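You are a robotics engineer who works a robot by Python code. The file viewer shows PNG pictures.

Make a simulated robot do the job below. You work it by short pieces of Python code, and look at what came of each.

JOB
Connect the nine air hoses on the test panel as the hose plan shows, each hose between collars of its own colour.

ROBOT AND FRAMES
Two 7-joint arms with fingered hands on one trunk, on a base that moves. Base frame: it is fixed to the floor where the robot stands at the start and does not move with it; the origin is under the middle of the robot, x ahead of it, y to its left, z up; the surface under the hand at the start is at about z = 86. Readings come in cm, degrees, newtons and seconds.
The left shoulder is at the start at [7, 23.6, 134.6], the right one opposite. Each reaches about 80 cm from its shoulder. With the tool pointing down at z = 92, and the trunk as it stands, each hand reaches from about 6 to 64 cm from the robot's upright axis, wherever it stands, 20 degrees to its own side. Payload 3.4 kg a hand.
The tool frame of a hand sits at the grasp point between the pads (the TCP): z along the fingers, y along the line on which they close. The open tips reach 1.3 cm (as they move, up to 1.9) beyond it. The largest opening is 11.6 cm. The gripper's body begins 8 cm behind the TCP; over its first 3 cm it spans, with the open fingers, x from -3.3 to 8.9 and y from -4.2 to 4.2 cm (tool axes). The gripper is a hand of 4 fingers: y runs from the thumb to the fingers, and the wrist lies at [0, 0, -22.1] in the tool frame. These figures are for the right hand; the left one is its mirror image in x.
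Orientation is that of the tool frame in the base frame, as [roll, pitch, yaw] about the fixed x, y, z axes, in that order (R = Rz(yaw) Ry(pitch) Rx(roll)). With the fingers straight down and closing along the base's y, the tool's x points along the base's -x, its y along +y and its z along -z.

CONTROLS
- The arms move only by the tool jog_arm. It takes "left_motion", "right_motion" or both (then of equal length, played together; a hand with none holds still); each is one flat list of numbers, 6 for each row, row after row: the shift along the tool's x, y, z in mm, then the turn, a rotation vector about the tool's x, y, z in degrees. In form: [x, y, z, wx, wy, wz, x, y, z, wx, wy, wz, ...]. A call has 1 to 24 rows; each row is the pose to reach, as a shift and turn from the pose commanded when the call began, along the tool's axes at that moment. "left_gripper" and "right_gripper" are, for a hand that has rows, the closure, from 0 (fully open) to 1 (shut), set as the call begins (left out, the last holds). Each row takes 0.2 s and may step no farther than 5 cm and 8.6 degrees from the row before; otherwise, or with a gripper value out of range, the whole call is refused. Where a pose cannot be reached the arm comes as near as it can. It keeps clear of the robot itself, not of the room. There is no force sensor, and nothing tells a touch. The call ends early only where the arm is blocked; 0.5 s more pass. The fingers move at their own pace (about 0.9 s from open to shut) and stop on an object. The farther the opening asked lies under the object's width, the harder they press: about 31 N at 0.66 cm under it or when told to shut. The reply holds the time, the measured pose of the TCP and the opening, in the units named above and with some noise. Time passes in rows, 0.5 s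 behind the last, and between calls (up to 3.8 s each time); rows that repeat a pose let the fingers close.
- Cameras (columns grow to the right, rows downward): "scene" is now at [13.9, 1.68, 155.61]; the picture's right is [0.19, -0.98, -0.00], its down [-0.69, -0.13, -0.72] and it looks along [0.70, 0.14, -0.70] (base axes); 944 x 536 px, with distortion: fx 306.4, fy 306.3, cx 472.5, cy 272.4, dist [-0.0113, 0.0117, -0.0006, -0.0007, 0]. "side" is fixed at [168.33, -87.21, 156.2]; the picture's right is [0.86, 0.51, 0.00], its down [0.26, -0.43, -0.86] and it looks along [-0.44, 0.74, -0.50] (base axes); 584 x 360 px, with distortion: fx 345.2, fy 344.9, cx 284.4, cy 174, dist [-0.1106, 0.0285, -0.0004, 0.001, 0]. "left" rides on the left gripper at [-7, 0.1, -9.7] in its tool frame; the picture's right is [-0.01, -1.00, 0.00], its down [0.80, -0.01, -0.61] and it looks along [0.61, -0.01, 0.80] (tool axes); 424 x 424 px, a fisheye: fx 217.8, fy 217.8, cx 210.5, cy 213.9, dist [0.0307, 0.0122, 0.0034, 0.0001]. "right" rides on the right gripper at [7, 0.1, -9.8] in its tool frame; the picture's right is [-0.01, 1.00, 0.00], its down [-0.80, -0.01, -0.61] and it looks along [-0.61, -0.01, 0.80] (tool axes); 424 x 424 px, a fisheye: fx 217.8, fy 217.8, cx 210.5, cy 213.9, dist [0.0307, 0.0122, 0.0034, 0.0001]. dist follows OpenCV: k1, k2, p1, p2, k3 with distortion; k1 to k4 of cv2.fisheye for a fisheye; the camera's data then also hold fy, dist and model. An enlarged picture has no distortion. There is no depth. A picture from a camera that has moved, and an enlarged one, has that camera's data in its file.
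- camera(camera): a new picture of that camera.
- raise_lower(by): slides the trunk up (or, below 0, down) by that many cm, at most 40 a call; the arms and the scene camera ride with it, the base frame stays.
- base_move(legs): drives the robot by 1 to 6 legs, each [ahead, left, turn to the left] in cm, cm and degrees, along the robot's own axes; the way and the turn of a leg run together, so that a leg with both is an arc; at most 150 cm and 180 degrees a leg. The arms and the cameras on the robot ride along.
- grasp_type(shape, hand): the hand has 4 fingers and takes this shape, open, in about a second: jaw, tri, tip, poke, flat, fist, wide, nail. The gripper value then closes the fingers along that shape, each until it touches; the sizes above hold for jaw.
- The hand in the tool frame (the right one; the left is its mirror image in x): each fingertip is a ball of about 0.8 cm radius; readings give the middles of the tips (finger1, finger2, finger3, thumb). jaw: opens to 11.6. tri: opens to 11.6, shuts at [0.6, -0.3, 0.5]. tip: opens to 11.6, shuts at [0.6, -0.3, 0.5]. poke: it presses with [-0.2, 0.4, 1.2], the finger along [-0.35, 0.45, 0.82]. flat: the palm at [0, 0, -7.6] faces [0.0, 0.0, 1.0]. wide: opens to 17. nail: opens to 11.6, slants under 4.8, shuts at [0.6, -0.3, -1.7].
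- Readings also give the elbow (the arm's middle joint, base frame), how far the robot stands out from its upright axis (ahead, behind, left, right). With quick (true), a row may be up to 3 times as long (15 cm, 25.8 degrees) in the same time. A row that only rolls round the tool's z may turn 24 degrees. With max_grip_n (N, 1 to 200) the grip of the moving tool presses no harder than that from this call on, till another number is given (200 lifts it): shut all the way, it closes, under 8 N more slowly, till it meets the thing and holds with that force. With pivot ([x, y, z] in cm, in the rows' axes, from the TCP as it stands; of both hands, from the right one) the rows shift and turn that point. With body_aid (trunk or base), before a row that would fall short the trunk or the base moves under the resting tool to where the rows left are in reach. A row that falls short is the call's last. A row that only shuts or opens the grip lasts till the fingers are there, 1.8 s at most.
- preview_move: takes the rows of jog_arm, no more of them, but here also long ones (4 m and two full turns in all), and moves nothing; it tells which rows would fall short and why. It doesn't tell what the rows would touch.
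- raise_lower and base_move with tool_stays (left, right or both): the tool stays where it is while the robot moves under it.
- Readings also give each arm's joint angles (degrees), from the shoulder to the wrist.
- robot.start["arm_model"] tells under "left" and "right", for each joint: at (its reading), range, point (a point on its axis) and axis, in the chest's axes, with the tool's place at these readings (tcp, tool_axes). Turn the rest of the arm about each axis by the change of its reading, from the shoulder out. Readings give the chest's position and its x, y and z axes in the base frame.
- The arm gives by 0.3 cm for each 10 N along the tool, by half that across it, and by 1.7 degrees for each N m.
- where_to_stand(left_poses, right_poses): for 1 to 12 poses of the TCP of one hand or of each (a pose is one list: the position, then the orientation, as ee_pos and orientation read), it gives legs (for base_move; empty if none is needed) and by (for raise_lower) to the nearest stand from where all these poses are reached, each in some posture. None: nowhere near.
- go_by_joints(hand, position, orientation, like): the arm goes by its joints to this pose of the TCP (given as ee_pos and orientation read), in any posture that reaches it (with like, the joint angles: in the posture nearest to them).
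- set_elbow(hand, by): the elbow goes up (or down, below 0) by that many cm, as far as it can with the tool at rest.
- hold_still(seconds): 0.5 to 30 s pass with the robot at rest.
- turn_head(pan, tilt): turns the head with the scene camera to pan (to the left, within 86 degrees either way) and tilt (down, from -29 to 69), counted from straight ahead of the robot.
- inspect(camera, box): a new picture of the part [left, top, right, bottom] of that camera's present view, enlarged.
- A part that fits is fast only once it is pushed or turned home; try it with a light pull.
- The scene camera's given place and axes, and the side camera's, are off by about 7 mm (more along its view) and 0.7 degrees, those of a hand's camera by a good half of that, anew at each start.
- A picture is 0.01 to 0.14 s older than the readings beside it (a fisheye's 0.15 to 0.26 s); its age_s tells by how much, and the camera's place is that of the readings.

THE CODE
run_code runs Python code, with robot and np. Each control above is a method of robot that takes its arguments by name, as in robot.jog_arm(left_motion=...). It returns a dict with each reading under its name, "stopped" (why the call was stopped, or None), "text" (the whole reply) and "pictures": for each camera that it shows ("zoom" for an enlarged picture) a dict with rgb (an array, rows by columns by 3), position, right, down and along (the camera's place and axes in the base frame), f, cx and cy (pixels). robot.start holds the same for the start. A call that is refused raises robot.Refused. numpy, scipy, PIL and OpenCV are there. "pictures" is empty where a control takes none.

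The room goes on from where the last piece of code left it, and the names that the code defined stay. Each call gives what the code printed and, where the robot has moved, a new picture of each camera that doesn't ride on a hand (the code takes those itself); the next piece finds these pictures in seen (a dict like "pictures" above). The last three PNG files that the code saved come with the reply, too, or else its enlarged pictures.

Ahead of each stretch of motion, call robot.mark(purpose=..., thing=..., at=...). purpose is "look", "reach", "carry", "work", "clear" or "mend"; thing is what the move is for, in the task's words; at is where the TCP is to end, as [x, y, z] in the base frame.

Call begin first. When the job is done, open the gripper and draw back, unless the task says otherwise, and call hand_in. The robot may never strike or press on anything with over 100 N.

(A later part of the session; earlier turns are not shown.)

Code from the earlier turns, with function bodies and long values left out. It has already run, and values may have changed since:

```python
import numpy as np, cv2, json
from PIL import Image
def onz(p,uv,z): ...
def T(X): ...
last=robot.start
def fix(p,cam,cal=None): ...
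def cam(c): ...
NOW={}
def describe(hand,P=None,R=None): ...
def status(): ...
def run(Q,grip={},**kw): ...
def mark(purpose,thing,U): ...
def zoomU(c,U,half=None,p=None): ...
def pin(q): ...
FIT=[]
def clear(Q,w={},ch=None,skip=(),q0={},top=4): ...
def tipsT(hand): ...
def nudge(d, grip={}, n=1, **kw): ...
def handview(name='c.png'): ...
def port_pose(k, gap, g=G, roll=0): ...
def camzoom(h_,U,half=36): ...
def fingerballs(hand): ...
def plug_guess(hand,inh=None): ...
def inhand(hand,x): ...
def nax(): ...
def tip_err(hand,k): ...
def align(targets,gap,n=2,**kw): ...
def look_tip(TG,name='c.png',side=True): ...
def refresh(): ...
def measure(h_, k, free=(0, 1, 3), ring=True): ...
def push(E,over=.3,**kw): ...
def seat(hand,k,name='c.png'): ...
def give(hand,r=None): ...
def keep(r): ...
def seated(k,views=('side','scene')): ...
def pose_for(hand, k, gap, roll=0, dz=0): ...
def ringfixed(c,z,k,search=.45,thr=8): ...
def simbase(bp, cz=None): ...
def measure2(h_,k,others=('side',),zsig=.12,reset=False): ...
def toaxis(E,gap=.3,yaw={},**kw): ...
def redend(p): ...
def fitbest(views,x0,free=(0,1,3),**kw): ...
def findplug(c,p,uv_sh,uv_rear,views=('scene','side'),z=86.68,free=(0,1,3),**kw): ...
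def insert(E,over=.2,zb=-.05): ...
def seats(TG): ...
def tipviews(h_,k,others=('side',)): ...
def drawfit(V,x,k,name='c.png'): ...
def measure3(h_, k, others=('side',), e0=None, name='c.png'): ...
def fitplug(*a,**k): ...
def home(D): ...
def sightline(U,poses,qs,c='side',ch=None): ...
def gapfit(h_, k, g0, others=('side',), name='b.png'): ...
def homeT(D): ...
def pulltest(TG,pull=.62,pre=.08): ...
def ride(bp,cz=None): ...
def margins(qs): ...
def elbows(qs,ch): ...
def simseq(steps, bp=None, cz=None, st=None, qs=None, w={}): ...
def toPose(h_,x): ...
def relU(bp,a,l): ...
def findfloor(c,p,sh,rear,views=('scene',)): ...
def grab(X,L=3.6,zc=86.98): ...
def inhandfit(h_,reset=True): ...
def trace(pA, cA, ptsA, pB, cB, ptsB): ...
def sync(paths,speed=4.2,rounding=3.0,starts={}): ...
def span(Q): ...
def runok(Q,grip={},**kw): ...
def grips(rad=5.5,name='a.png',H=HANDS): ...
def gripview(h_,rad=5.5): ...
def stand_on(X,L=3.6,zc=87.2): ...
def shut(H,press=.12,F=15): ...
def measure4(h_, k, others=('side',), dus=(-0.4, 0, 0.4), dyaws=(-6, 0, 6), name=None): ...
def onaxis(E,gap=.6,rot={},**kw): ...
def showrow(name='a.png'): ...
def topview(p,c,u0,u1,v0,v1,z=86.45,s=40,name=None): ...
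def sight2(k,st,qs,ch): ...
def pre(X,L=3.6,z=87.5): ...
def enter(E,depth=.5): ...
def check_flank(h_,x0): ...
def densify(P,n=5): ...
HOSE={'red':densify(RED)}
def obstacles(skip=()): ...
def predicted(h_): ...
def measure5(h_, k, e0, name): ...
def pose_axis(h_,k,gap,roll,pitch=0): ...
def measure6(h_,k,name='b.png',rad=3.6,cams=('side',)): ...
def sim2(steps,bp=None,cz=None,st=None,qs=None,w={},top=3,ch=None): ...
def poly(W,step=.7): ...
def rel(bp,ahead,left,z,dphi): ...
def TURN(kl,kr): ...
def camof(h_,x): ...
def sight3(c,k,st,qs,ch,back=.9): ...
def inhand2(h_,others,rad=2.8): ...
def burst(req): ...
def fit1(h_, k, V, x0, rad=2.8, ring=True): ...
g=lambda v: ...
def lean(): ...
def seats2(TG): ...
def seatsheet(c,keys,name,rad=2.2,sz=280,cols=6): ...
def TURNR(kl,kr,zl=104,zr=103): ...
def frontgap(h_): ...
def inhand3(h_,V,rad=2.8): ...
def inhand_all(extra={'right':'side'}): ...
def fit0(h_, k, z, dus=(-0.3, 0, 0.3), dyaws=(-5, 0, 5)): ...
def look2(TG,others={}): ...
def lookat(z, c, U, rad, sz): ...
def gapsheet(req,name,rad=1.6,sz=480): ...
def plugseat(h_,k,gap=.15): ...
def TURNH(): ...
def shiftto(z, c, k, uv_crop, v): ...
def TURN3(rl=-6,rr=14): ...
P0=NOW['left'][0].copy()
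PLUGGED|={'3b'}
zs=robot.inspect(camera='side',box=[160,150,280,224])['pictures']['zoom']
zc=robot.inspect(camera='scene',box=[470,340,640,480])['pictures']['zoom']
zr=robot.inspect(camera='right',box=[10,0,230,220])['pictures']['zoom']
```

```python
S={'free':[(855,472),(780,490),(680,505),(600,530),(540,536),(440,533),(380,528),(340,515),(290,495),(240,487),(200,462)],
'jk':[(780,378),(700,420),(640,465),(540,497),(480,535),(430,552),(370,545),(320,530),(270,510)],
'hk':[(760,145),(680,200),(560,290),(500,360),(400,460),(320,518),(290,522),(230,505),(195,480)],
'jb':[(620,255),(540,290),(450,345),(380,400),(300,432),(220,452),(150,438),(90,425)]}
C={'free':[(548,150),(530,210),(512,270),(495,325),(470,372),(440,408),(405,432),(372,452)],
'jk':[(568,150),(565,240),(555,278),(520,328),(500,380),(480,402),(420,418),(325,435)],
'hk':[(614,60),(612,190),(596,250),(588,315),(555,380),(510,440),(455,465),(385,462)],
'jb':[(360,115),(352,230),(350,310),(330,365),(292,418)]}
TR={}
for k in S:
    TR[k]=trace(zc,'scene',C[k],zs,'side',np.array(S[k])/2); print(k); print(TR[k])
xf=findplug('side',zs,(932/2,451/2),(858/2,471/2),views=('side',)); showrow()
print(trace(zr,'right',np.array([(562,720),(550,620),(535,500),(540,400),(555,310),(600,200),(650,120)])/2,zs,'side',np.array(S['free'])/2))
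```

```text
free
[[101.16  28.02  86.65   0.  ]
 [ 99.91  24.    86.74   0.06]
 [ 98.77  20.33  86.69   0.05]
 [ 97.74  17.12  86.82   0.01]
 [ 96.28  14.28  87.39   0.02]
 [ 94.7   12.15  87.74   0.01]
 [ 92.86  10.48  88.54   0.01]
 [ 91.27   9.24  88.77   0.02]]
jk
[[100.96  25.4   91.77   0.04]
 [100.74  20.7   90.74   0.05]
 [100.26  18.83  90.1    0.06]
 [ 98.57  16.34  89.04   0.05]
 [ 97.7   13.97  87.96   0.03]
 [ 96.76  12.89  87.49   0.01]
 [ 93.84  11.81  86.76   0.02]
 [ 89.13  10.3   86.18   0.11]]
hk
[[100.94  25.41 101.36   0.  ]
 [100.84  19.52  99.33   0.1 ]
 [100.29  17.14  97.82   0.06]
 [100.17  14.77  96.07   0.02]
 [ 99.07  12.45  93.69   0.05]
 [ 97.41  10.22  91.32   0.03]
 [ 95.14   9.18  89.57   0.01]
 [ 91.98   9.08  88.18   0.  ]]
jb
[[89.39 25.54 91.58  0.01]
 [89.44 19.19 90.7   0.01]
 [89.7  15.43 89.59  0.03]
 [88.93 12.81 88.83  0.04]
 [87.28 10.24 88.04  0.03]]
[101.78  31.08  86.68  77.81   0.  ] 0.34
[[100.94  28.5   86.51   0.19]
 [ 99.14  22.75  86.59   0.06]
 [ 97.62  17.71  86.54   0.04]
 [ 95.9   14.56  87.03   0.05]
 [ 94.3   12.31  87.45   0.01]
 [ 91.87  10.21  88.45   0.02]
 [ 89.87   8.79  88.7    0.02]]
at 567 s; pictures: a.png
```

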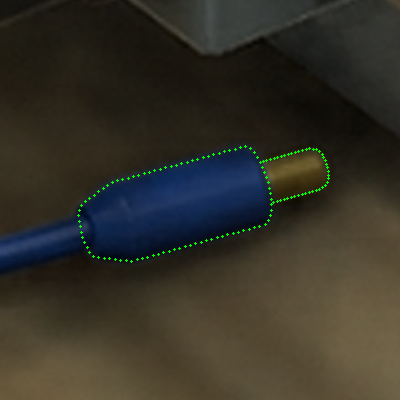

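```python
for k in ('jk','hk','jb'): HOSE[k]=densify(TR[k][:,:3])
for k in ('k3','b1'): print(k,HOSE[k][::8])
W1={'left':[[76.6,23.7,101.9,90.8,1.5,-2],[76,21,108,90,0,0],[72,17,118,90,0,0]],
    'right':[[91.0,22.5,102.6,87,2,12],[95.0,21,100,85,0,0],[95.1,20.5,89.8,80,0,0]]}
W2={'right':[[96.2,19.6,88.6,72,0,0],[97.2,19,88.3,65,0,0],[97.2,19,87.2,65,0,0]]}
W3={'right':[[95.5,17.5,88,78,0,0],[94.3,13.8,88.8,92,0,0]]}
W4={'right':[[95,16,87.4,90,0,0],[95.2,22,87.4,90,0,0]]}
W5={'right':[[95.2,20,94,90,0,0],[93,20,101,89,0,5],[89.4,22.3,102.3,88,2,10]]}
_=sim2([W1,W2,W3,W4,W5],w={'left':1.9,'right':1.9},top=6)
```

```text
k3 [[101.    25.   101.5 ]
 [100.83  19.61 100.3 ]
 [ 99.67  14.92  97.55]
 [ 97.17  11.03  94.66]
 [ 93.15   8.11  92.09]
 [ 87.77   7.67  90.69]]
b1 [[68.2  24.5  97.8 ]
 [68.46 18.95 97.12]
 [69.88 13.6  96.45]
 [72.36  8.87 95.66]
 [76.59  5.35 94.6 ]
 [81.75  5.34 92.81]
 [85.81  8.11 91.6 ]
 [88.61 12.82 91.07]
 [89.32 18.36 91.54]
 [89.4  23.94 91.93]]
right/link/b1 -0.3@6; right/link/hk -0.2@3; right/link/k3 -0.2@3; right/tip/b1 -0.0@6; right/tip/hk 0.0@3; right/tip/k3 0.0@3; left/cam/sign 8.4@2; left/tip/sign 9.1@5; both// 3.3@0 | n 7
    span max 36.6
    {'left': ([110, 44, -98, 115, 105, -90, -21], 'min 25@j6'), 'right': ([67, 29, -98, 90, 69, -72, -15], 'min 43@j6')} {'left': array([ 45.,   4., 140.]), 'right': array([120.,   6., 122.])}
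right/tip/jk -0.6@1; right/palm/hk -0.2@2; right/link/b1 -0.2@0; right/link/jk 0.0@0; right/tip/b1 0.0@0; right/palm/k3 0.1@2; right/cam/sign 11.7@3; right/wrist/sign 13.0@2; both// 14.7@0 | n 4
    {'left': ([110, 44, -98, 115, 105, -90, -21], 'min 25@j6'), 'right': ([63, 33, -98, 92, 66, -69, 0], 'min 45@j6')} {'left': array([ 45.,   4., 140.]), 'right': array([121.,   5., 121.])}
right/link/hk -0.9@5; right/link/b1 -0.8@5; right/tip/jk -0.7@2; right/link/k3 -0.6@5; right/tip/b1 -0.6@5; right/link/jb -0.3@3; right/wrist/sign 7.2@5; right/link/sign 7.2@5; both// 13.8@5 | n 6
    {'left': ([110, 44, -98, 115, 105, -90, -21], 'min 25@j6'), 'right': ([66, 33, -103, 104, 63, -71, -14], 'min 40@j4')} {'left': array([ 45.,   4., 140.]), 'right': array([121.,   5., 122.])}
right/link/jk -0.8@1; right/link/jb -0.7@0; right/tip/jk -0.7@0; right/tip/jb -0.5@0; right/link/b1 0.0@0; right/palm/k3 0.1@0; right/link/sign 9.0@0; right/tip/sign 9.2@0; both// 14.9@0 | n 3
    {'left': ([110, 44, -98, 115, 105, -90, -21], 'min 25@j6'), 'right': ([66, 26, -100, 82, 70, -68, -28], 'min 47@j6')} {'left': array([ 45.,   4., 140.]), 'right': array([118.,   7., 122.])}
right/link/jk -0.4@0; right/link/b1 -0.2@0; right/tip/jk -0.2@0; right/link/jb -0.2@0; right/link/hk -0.1@2; right/tip/b1 0.0@0; right/cam/sign 9.5@4; right/wrist/sign 14.0@2; both// 10.8@6 | n 7
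    {'left': ([110, 44, -98, 115, 105, -90, -21], 'min 25@j6'), 'right': ([77, 30, -89, 98, 80, -76, -20], 'min 39@j6')} {'left': array([ 45.,   4., 140.]), 'right': array([120.,   7., 127.])}
at 567 s; pictures: none, as the robot has not moved
```

```python
HOSE.pop('b1'); HOSE.pop('k3')
mark('clear','last blue hose, let go of the plug at valve 3',NOW['left'][0])
nudge({'left':nax()*.25,'right':-nax()*.4},grip={'left':.84,'right':.84},n=2)
print(last['left_width'],last['right_width'],lean())
mark('mend','last blue hose, reach for its fallen end',[95.1,20.5,89.8])
Q=sync(W1,speed=3.6); clear(Q,{'left':1.9,'right':1.9},top=5); r=runok(Q)
```

```text
1.9 1.85 -0.2999999999999998
right/link/hk -0.3@4; right/tip/hk -0.1@4; right/link/jk 0.3@7; right/tip/jk 0.4@7; right/link/jb 0.5@7; left/cam/sign 8.3@2; left/tip/sign 9.1@6; both// 3.3@0 | n 8
{"left joints allow a turn about the tool's z of": [150.0, -210.0], "right joints allow a turn about the tool's z of": [230.0, -160.0]}
None
left [ 71.69  17.07 117.8   89.81  -0.08  -0.24] w 1.9 elb [ 44.26   3.27 139.4 ] q [110.1, 45.7, -98.4, 115.6, 105.2, -89.3, -21.0]
right [94.94 20.37 89.62 80.03 -0.13  0.09] w 1.86 elb [119.99   6.21 122.35] q [66.9, 29.0, -97.8, 90.3, 68.7, -71.7, -14.2]
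base [ 85.19 -23.57  89.8 ] chest z 132.63 t 570.5
[[-1.93, 1.85, 0.48], [1.95, 1.8, 0.53], [1.89, -1.8, 0.56], [-1.85, -1.8, 0.39]] [[1.91, 1.69, 0.36], [-2.0, 1.72, 0.45], [-1.93, -1.67, 0.56], [1.9, -1.7, 0.5]]
at 571 s; pictures: scene, side
```

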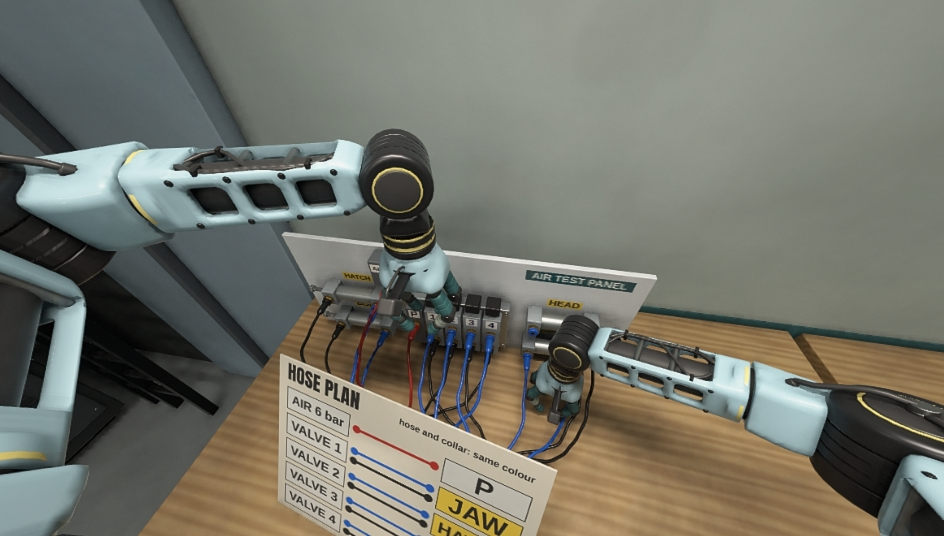

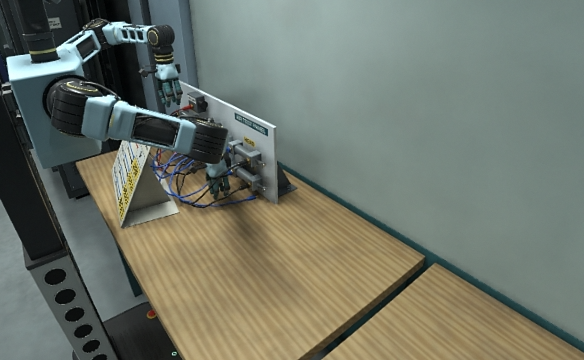

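```python
pr=cam('right'); zs=robot.inspect(camera='side',box=[160,150,280,224])['pictures']['zoom']; zl=zoomU('left',np.array([97,20,88.]),60)
Image.fromarray(cv2.resize(g(pr),(900,900),interpolation=cv2.INTER_CUBIC)).save('a.png')
Image.fromarray(cv2.resize(g(zs),None,fx=2,fy=2,interpolation=cv2.INTER_CUBIC)).save('b.png')
topview(pr,'right',90,104,12,30,z=86.4,s=45,name='c.png')
```

```text
at 571 s; pictures: a.png, b.png, c.png
```

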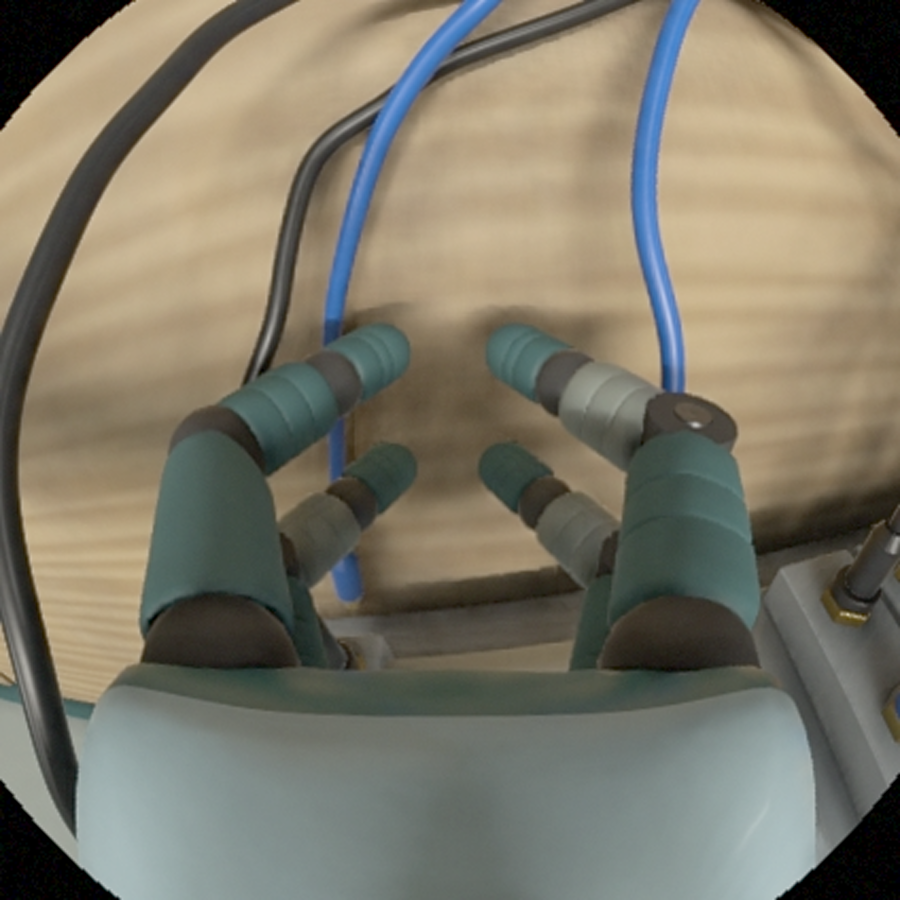

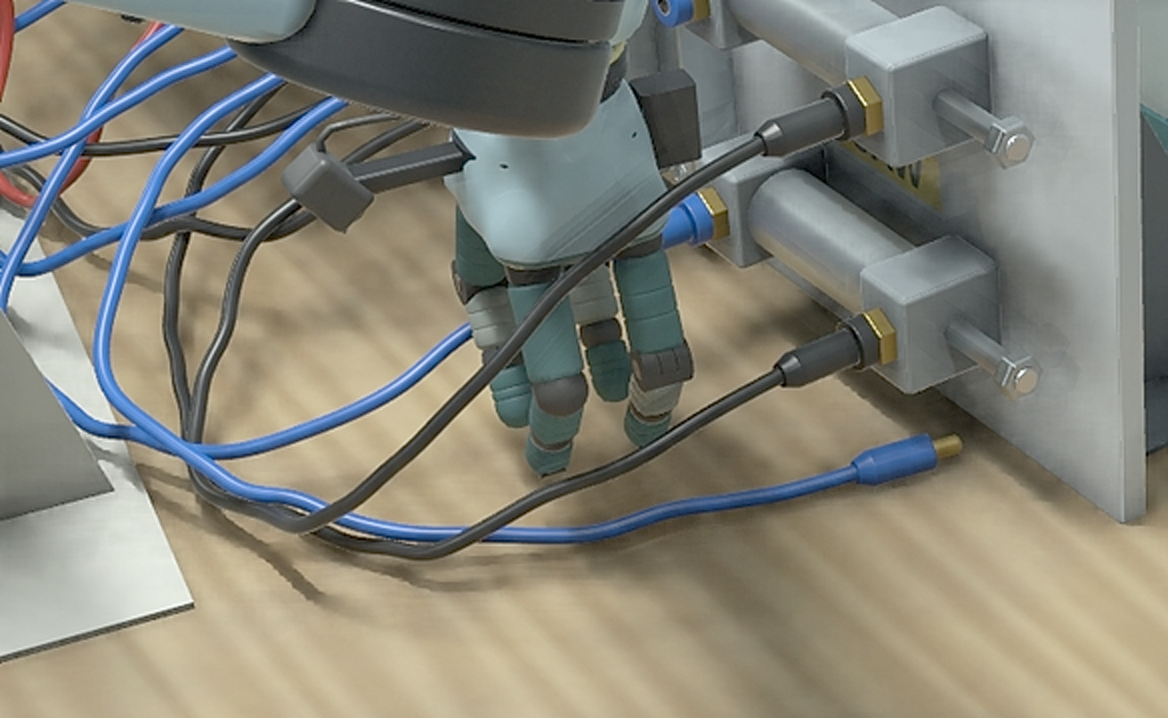

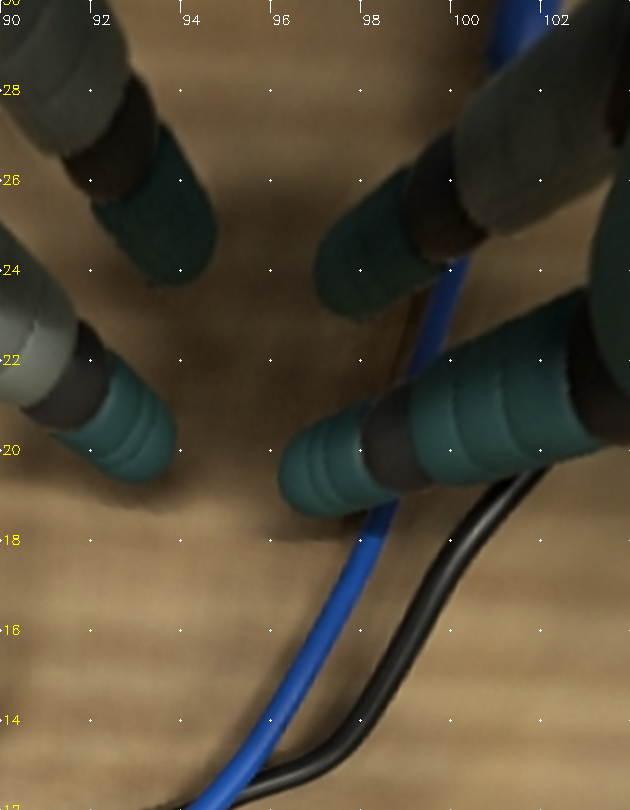

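```python
mark('mend','last blue hose, fingers astride the fallen end',[97.35,19,87.3])
Q=sync({'right':[[96.2,19.6,88.8,72,0,0],[97.35,19,88.7,65,0,0],[97.35,19,87.35,65,0,0]]},speed=1.3,rounding=.5)
print(Q['right']); r=runok(Q,grip={'right':.73})
```

```text
[[95.07 20.29 89.54 79.21 -0.12  0.08]
 [95.33 20.13 89.37 77.55 -0.09  0.06]
 [95.65 19.93 89.16 75.47 -0.06  0.04]
 [95.98 19.73 88.94 73.4  -0.02  0.02]
 [96.31 19.54 88.79 71.33 -0.    0.  ]
 [96.65 19.36 88.76 69.25  0.    0.  ]
 [96.99 19.19 88.73 67.18  0.    0.  ]
 [97.33 19.01 88.51 65.14  0.    0.  ]
 [97.35 19.   87.74 65.    0.    0.  ]
 [97.35 19.   87.35 65.    0.    0.  ]]
{"right joints allow a turn about the tool's z of": [180.0, -170.0]}
None
left [ 71.63  17.07 117.8   89.8   -0.11  -0.21] w 1.9 elb [ 44.46   3.16 139.78] q [110.1, 45.6, -98.4, 115.5, 105.2, -89.3, -21.0]
right [97.48 18.97 87.62 64.95  0.21 -0.54] w 3.18 elb [121.8    4.56 121.44] q [63.3, 33.2, -97.4, 92.8, 65.0, -70.5, 0.2]
base [ 85.19 -23.57  89.8 ] chest z 132.63 t 572.9
[[-1.93, 1.85, 0.48], [1.95, 1.8, 0.53], [1.89, -1.8, 0.56], [-1.85, -1.8, 0.39]] [[1.92, 2.45, 0.45], [-1.86, 2.44, 0.52], [-1.92, -2.22, 0.45], [1.9, -2.34, 0.52]]
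at 573 s; pictures: scene, side
```

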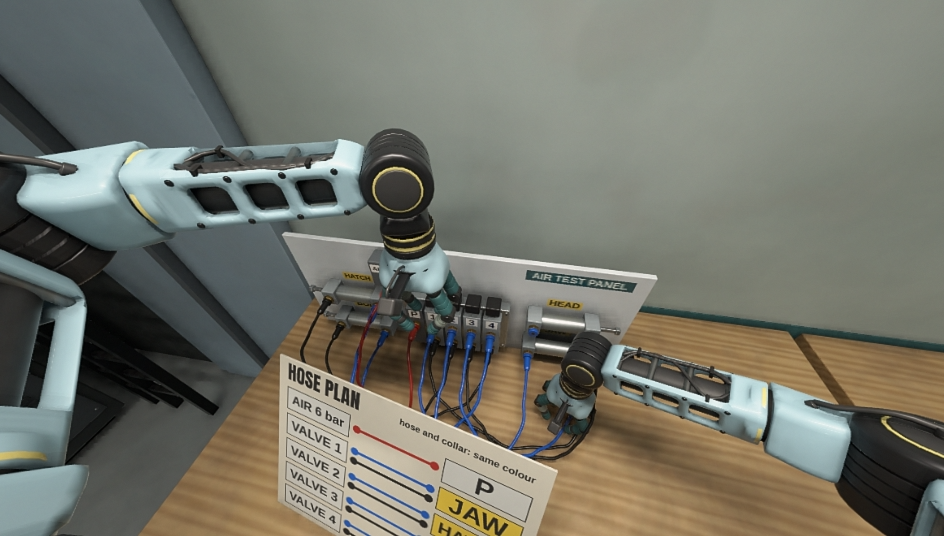

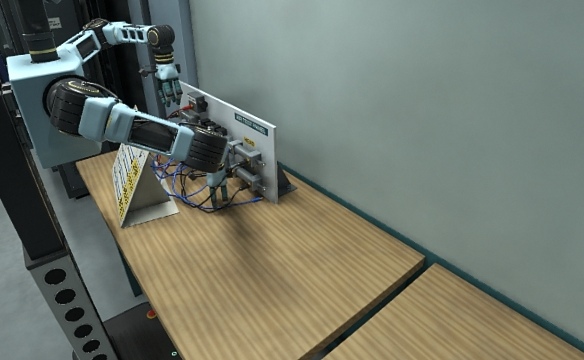

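```python
def lookR(box=[160,150,280,224]):
    global pr,zs
    pr=cam('right'); zs=robot.inspect(camera='side',box=box)['pictures']['zoom']
    Image.fromarray(cv2.resize(g(pr),(900,900),interpolation=cv2.INTER_CUBIC)).save('a.png')
    Image.fromarray(cv2.resize(g(zs),None,fx=2,fy=2,interpolation=cv2.INTER_CUBIC)).save('b.png')
lookR()
```

```text
at 573 s; pictures: a.png, b.png
```

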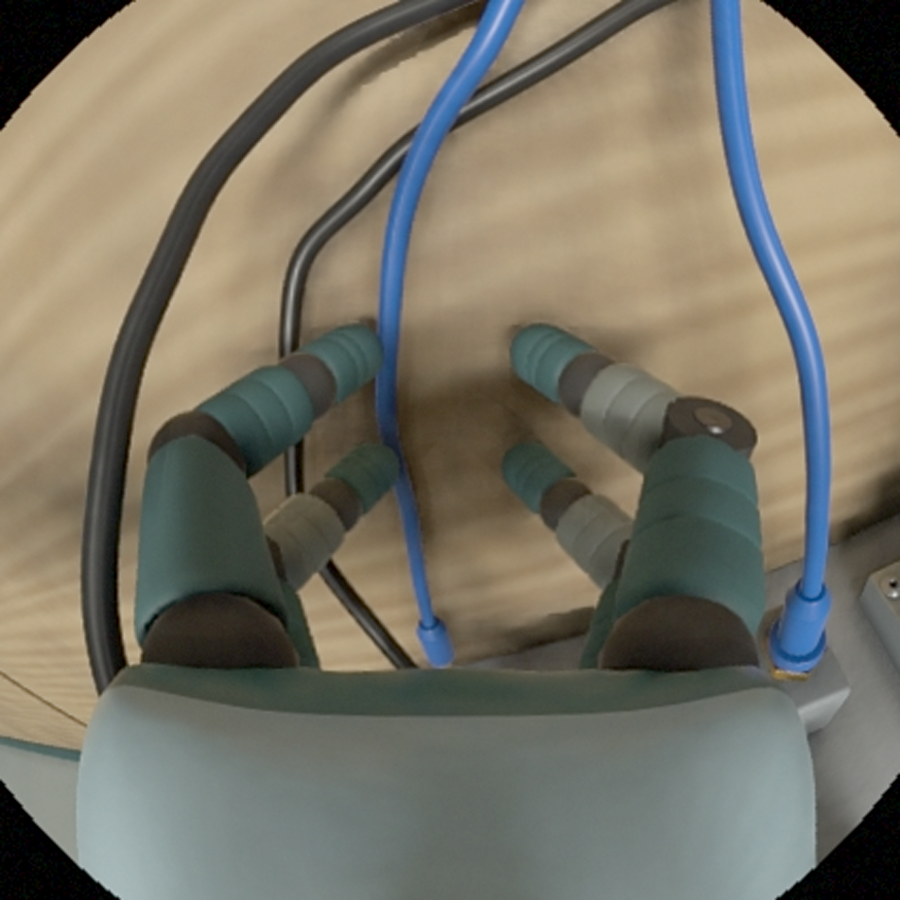

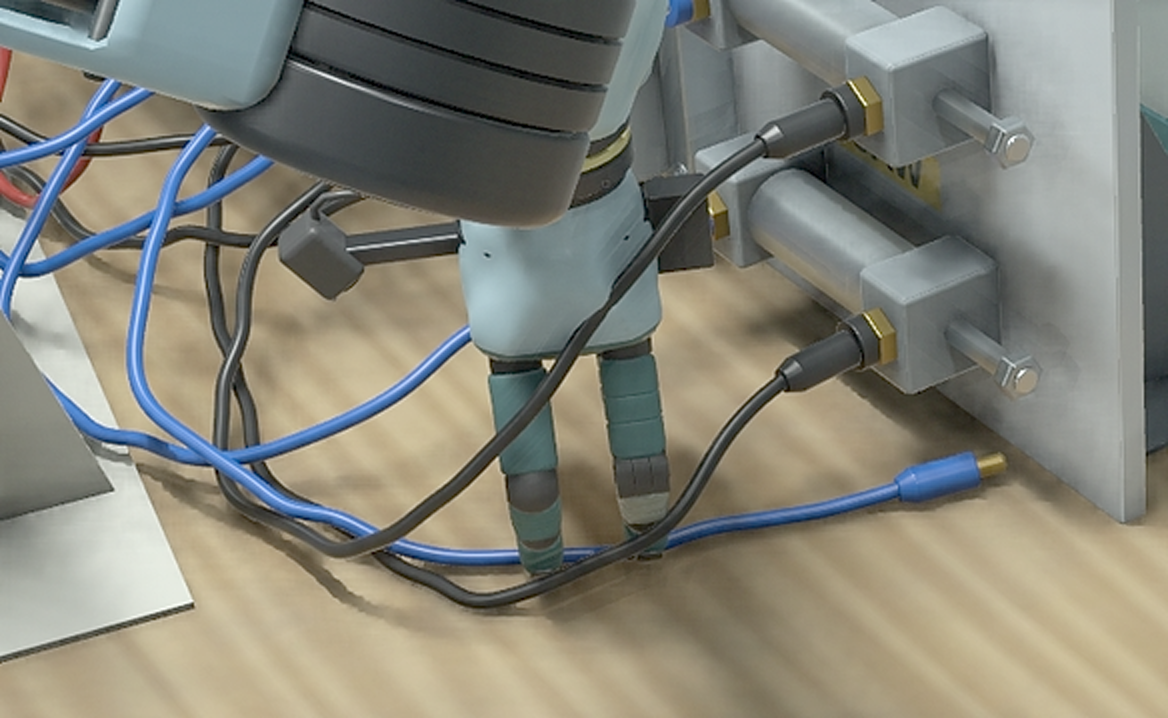

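```python
z=robot.inspect(camera='right',box=[140,135,280,255])['pictures']['zoom']; Image.fromarray(cv2.resize(g(z),None,fx=2,fy=2,interpolation=cv2.INTER_CUBIC)).save('a.png')
z=robot.inspect(camera='side',box=[200,195,240,220])['pictures']['zoom']; Image.fromarray(g(z)).save('b.png')
print(last['chest axes'],lean())
```

```text
[[0.3478, 0.9376, -0.0029], [-0.9376, 0.3478, -0.0008], [0.0003, 0.0029, 1.0]] 0.10000000000000009
at 573 s; pictures: a.png, b.png
```

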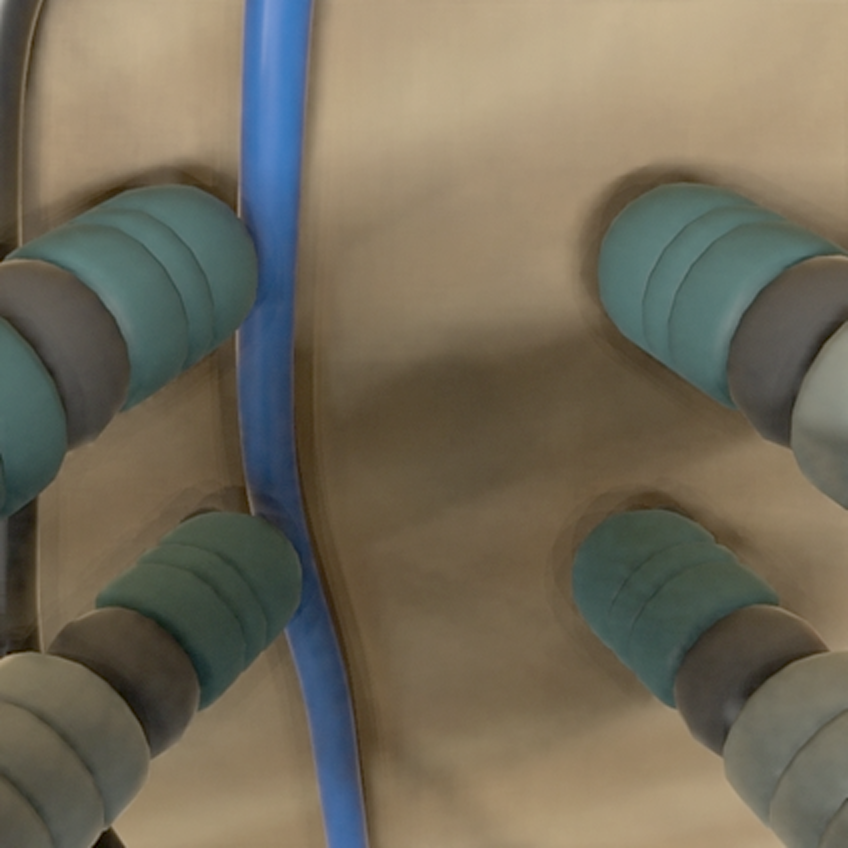

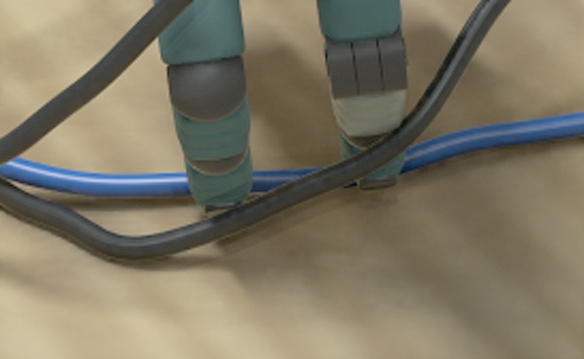

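```python
rr=np.array([.906,-.423,0])
mark('mend','last blue hose, fingers astride the fallen end',NOW['right'][0]+rr*.7-[0,0,.35])
nudge({'right':[rr*.1+[0,0,.35],rr*.7+[0,0,.35],rr*.7+[0,0,-.12]]}); status()
```

```text
left [ 71.69  17.08 117.78  89.82  -0.06  -0.2 ] w 1.9 elb [ 44.46   3.16 139.78] q [110.1, 45.6, -98.4, 115.6, 105.2, -89.3, -21.0]
right [98.14 18.79 87.36 65.22 -0.02 -0.36] w 3.17 elb [122.6    4.33 121.47] q [63.0, 34.4, -97.4, 93.4, 64.8, -70.0, -0.5]
base [ 85.19 -23.57  89.8 ] chest z 132.68 t 574.1
at 574 s; pictures: scene, side
```

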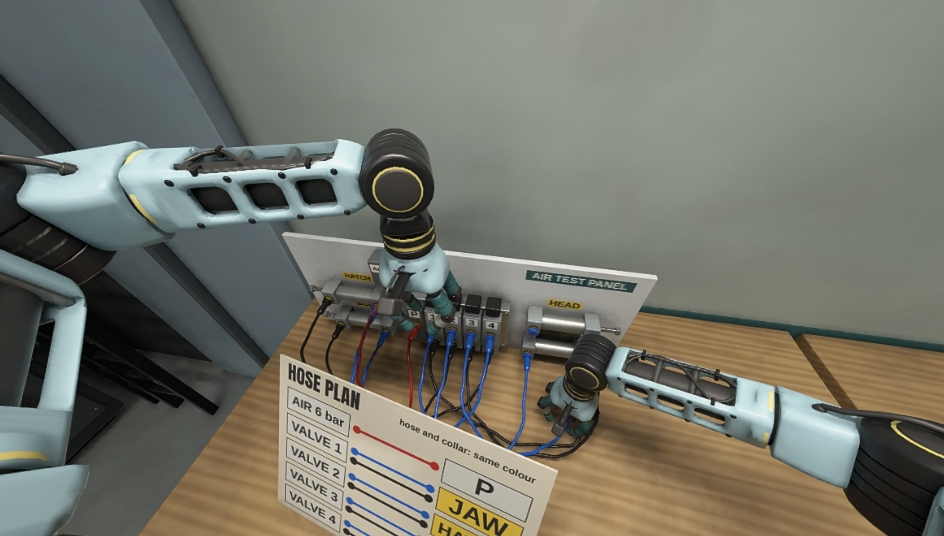

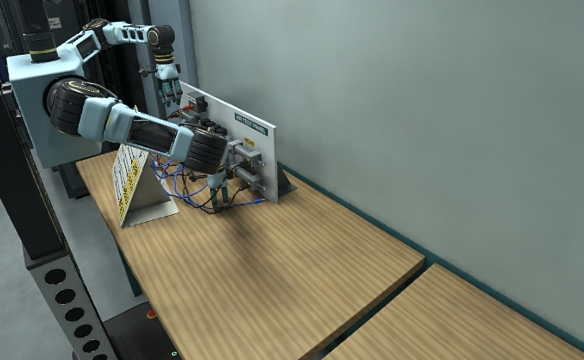

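```python
z=robot.inspect(camera='right',box=[120,115,300,275])['pictures']['zoom']; Image.fromarray(cv2.resize(g(z),None,fx=2,fy=2,interpolation=cv2.INTER_CUBIC)).save('a.png')
z=robot.inspect(camera='side',box=[190,175,280,225])['pictures']['zoom']; Image.fromarray(g(z)).save('b.png')
```

```text
at 575 s; pictures: a.png, b.png
```

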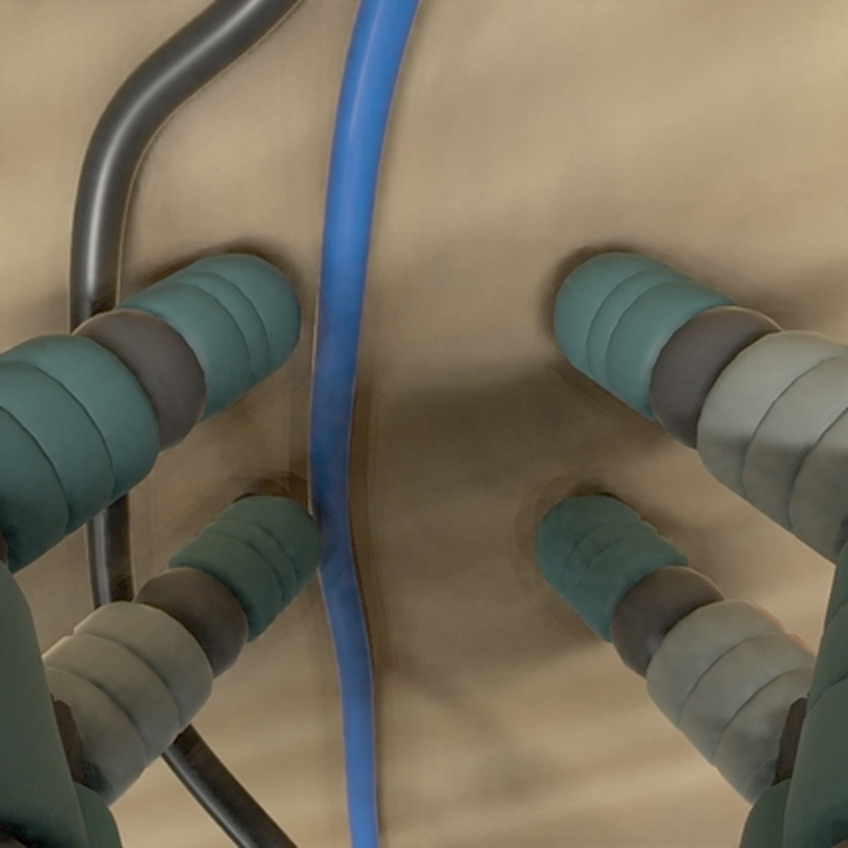

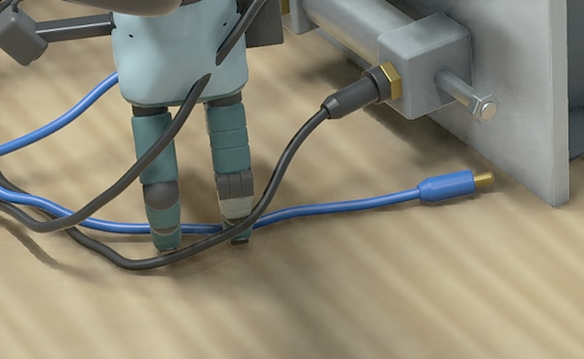

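```python
mark('mend','last blue hose, pinch the fallen end',NOW['right'][0]-[0,0,.12])
nudge({'right':[[0,0,-.15]]*4},grip={'right':1},max_grip_n=8); status(); print(last['right_fingertips'])
z=robot.inspect(camera='right',box=[120,115,300,275])['pictures']['zoom']; Image.fromarray(cv2.resize(g(z),None,fx=2,fy=2,interpolation=cv2.INTER_CUBIC)).save('a.png')
z=robot.inspect(camera='side',box=[190,175,280,225])['pictures']['zoom']; Image.fromarray(g(z)).save('b.png')
```

```text
left [ 71.69  17.02 117.79  89.82  -0.05  -0.21] w 1.9 elb [ 44.37   3.46 139.63] q [110.1, 45.5, -98.5, 115.4, 105.2, -89.3, -21.1]
right [98.04 18.68 87.37 64.85 -0.04 -0.01] w 0.01 elb [122.35   3.93 121.13] q [62.7, 34.7, -97.3, 93.7, 64.7, -69.6, -0.2]
base [ 85.18 -23.57  89.8 ] chest z 132.62 t 576.1
[[1.87, 1.09, 0.5], [-1.9, 1.1, 0.52], [-1.91, -0.78, 0.46], [1.87, -0.69, 0.5]]
at 576 s; pictures: scene, side, a.png, b.png
```

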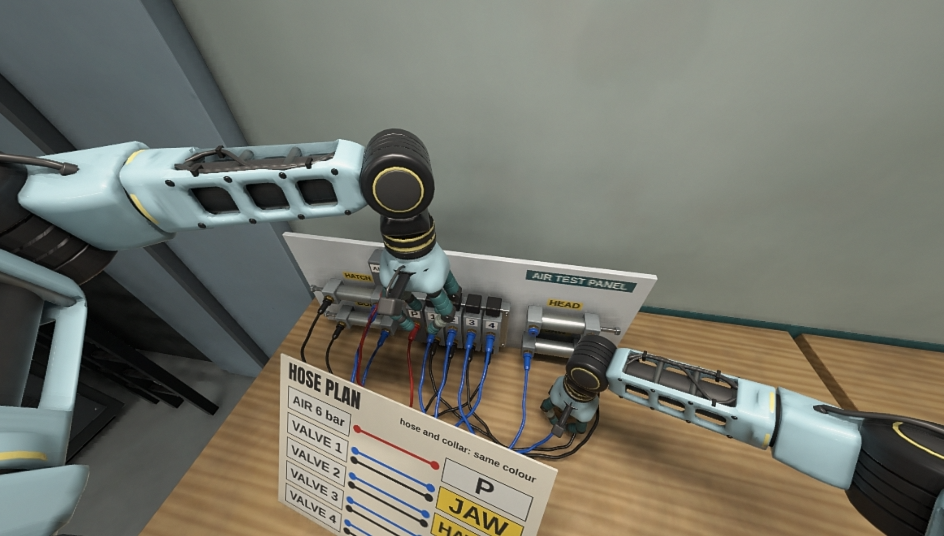

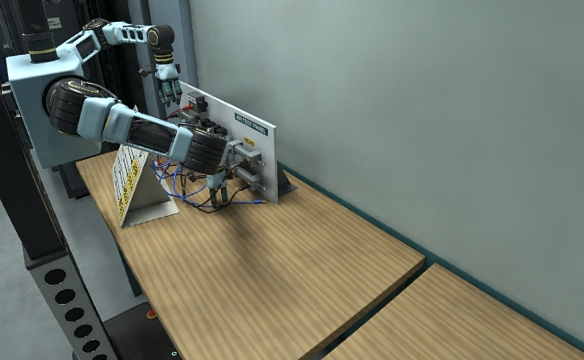

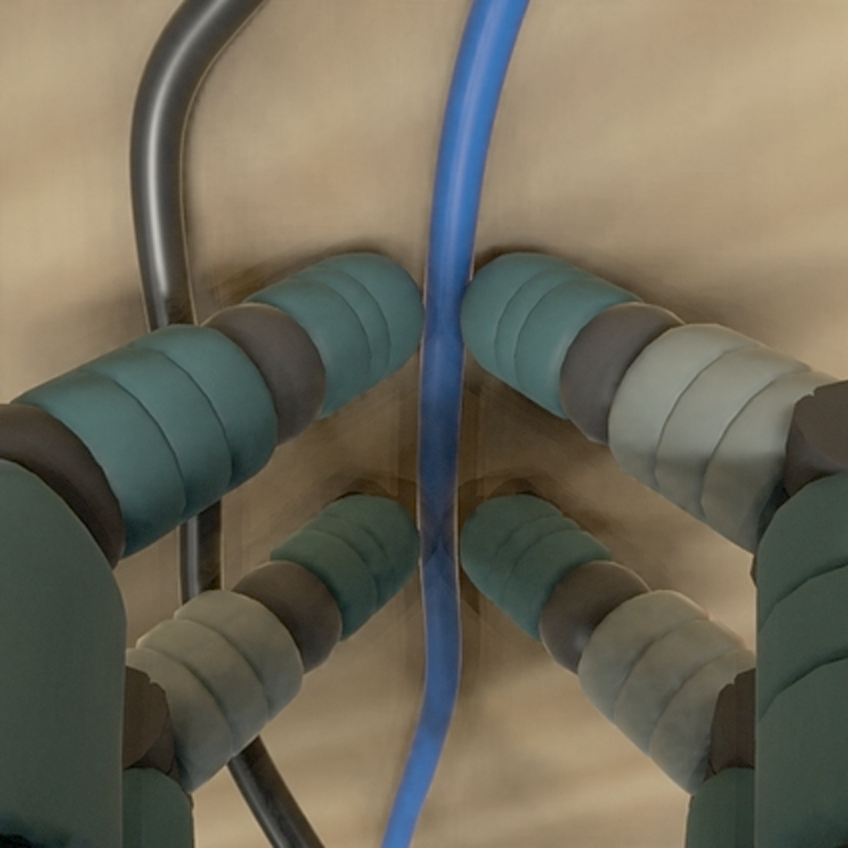

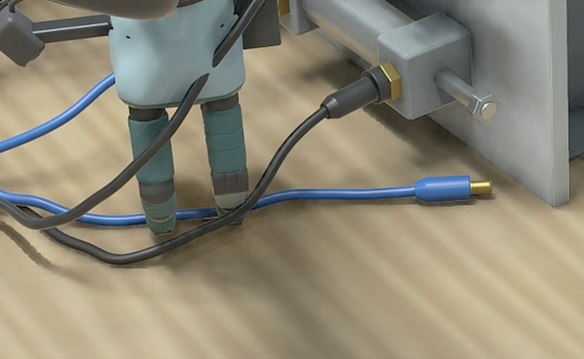

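```python
Q=sync({'right':[[96,17,88.1,78,0,0],[94.4,14.3,90.0,92,0,0],[94,12,90.6,97,0,0]]},speed=2.4,rounding=2)
clear(Q,{'right':.3},skip=('jk','hk','jb'),top=3)
mark('mend','last blue hose, draw the fallen plug into the open',[94,12,90.6])
r=runok(Q)
```

```text
right/flange/HEADk 4.0@0; right/link/JAWb 4.8@2; right/palm/HEADk 5.0@0; right/wrist/sign 5.2@9; right/fore/sign 6.0@9; both// 13.4@9 | n 10
{"right joints allow a turn about the tool's z of": [250.0, -160.0]}
None
left [ 71.79  17.1  117.76  89.76  -0.13  -0.15] w 1.9 elb [ 44.38   3.51 139.35] q [110.3, 45.6, -98.3, 115.4, 105.5, -89.6, -21.1]
right [94.07 12.17 90.34 96.95 -0.22 -0.2 ] w 0.01 elb [121.85   4.8  122.28] q [67.3, 33.7, -102.8, 109.3, 62.6, -73.7, -15.5]
base [ 85.19 -23.57  89.8 ] chest z 132.46 t 578.9
[[-1.93, 1.85, 0.48], [1.95, 1.8, 0.53], [1.89, -1.8, 0.56], [-1.85, -1.8, 0.39]] [[1.87, 1.04, 0.62], [-1.87, 0.78, 0.55], [-1.9, -0.6, 0.66], [1.88, -0.39, 0.62]]
at 579 s; pictures: scene, side
```

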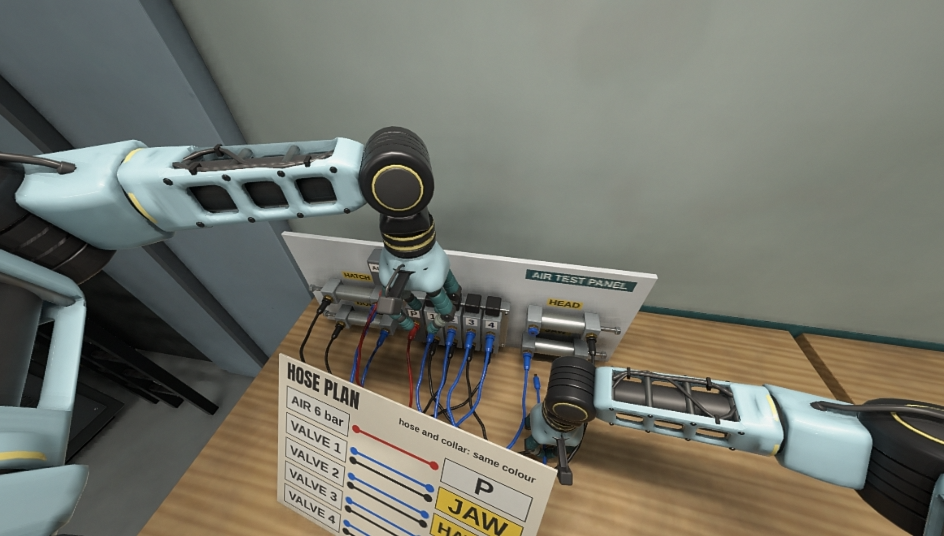

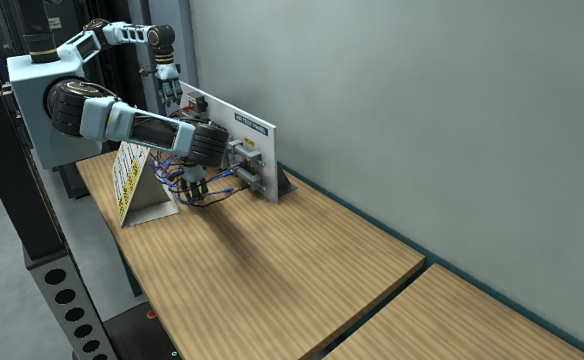

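```python
lookR()
```

```text
at 579 s; pictures: a.png, b.png
```

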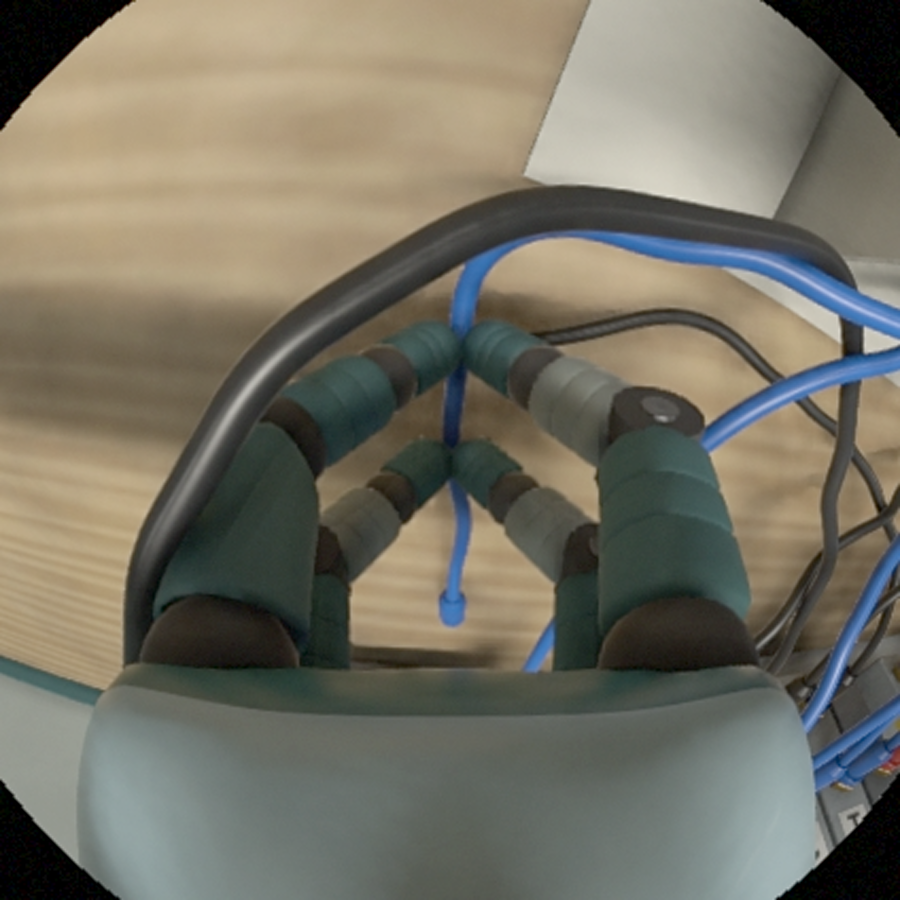

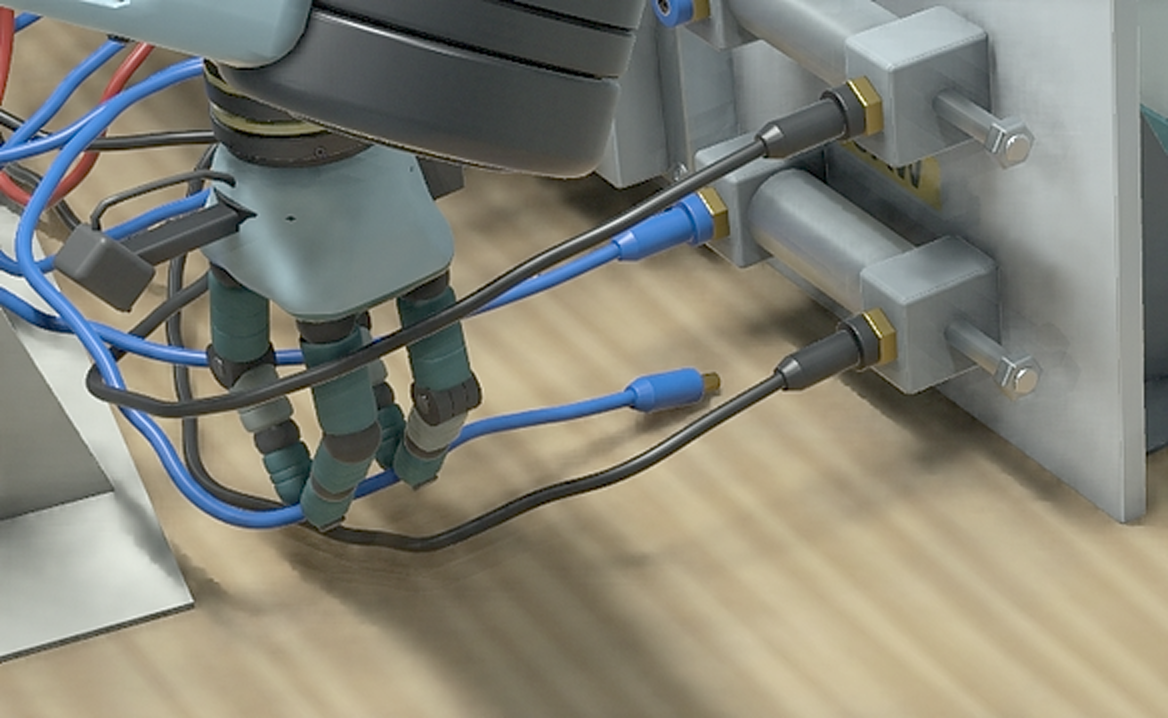

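```python
FIT.clear()
Z=burst([('side',np.array([92.5,24,87.]),None),('scene',np.array([92.5,24,87.]),None)])
q=fix(zs,'side'); a,b=T(onz(q,[(700/2,386/2),(632/2,398/2)],87.0)); print(a,b)
x0=np.r_[a,np.degrees(np.arctan2(*(a-b)[[1,0]])),0]
xf,s=fitbest([('side',Z[0]),('scene',Z[1])],x0,free=(0,1,2,3,4)); print(xf,s); showrow()
```

```text
[92.99 26.49 87.  ] [92.07 24.02 87.  ]
[ 92.19  26.54  86.63  97.71 -16.08] 0.46
at 579 s; pictures: a.png
```

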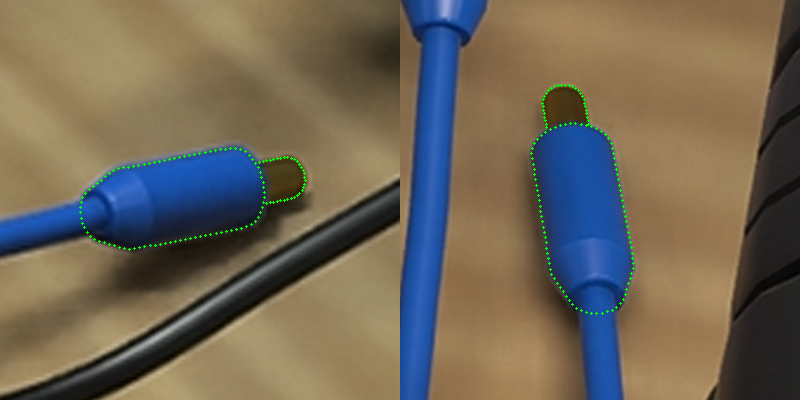

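```python
mark('mend','last blue hose, lay the fallen plug in the middle of the gap',[94.2,11.6,89])
Q=sync({'right':[[94.2,11.6,89.0,89,0,0]]},speed=1.8); clear(Q,{'right':.3},skip=('jk','hk','jb'),top=2); r=run(Q); print(r['stopped'],describe('right'))
mark('mend','last blue hose, reach for the fallen plug',[94.9,19.5,89.7])
nudge({'right':[[0,0,0],[0,0,.2]]},grip={'right':.82})
Q=sync({'right':[[94.4,13.5,89.9,89,0,0],[94.9,19.5,89.7,89,0,0]]},speed=2.6); r=runok(Q)
```

```text
right/wrist/sign 5.0@3; right/fore/sign 5.7@3; right/link/sign 6.2@3; right/tip/sign 6.5@3; both// 13.6@0 | n 4
{"right joints allow a turn about the tool's z of": [240.0, -180.0]}
None [94.23 11.42 89.12 89.15 -0.12 -0.01]
{"right joints allow a turn about the tool's z of": [240.0, -150.0]}
None
left [ 71.79  17.06 117.77  89.76  -0.07  -0.15] w 1.9 elb [ 44.28   3.5  139.43] q [110.1, 45.6, -98.4, 115.5, 105.2, -89.3, -21.0]
right [94.98 19.39 89.83 89.04  0.11  0.05] w 2.05 elb [120.35   5.7  122.62] q [67.5, 30.0, -99.1, 93.0, 68.2, -71.3, -21.2]
base [ 85.19 -23.57  89.8 ] chest z 132.67 t 583.7
[[-1.93, 1.85, 0.48], [1.95, 1.8, 0.53], [1.89, -1.8, 0.56], [-1.85, -1.8, 0.39]] [[1.87, 1.91, 0.45], [-1.83, 1.9, 0.44], [-1.88, -1.91, 0.47], [1.87, -1.9, 0.49]]
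at 584 s; pictures: scene, side
```

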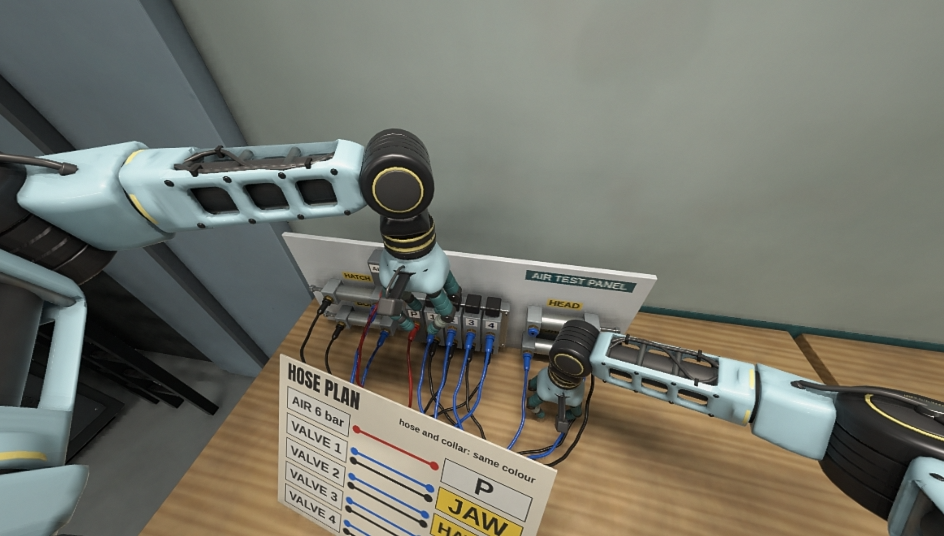

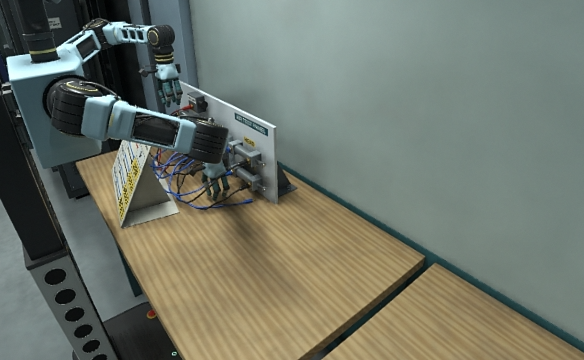

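```python
lookR()
```

```text
at 584 s; pictures: a.png, b.png
```

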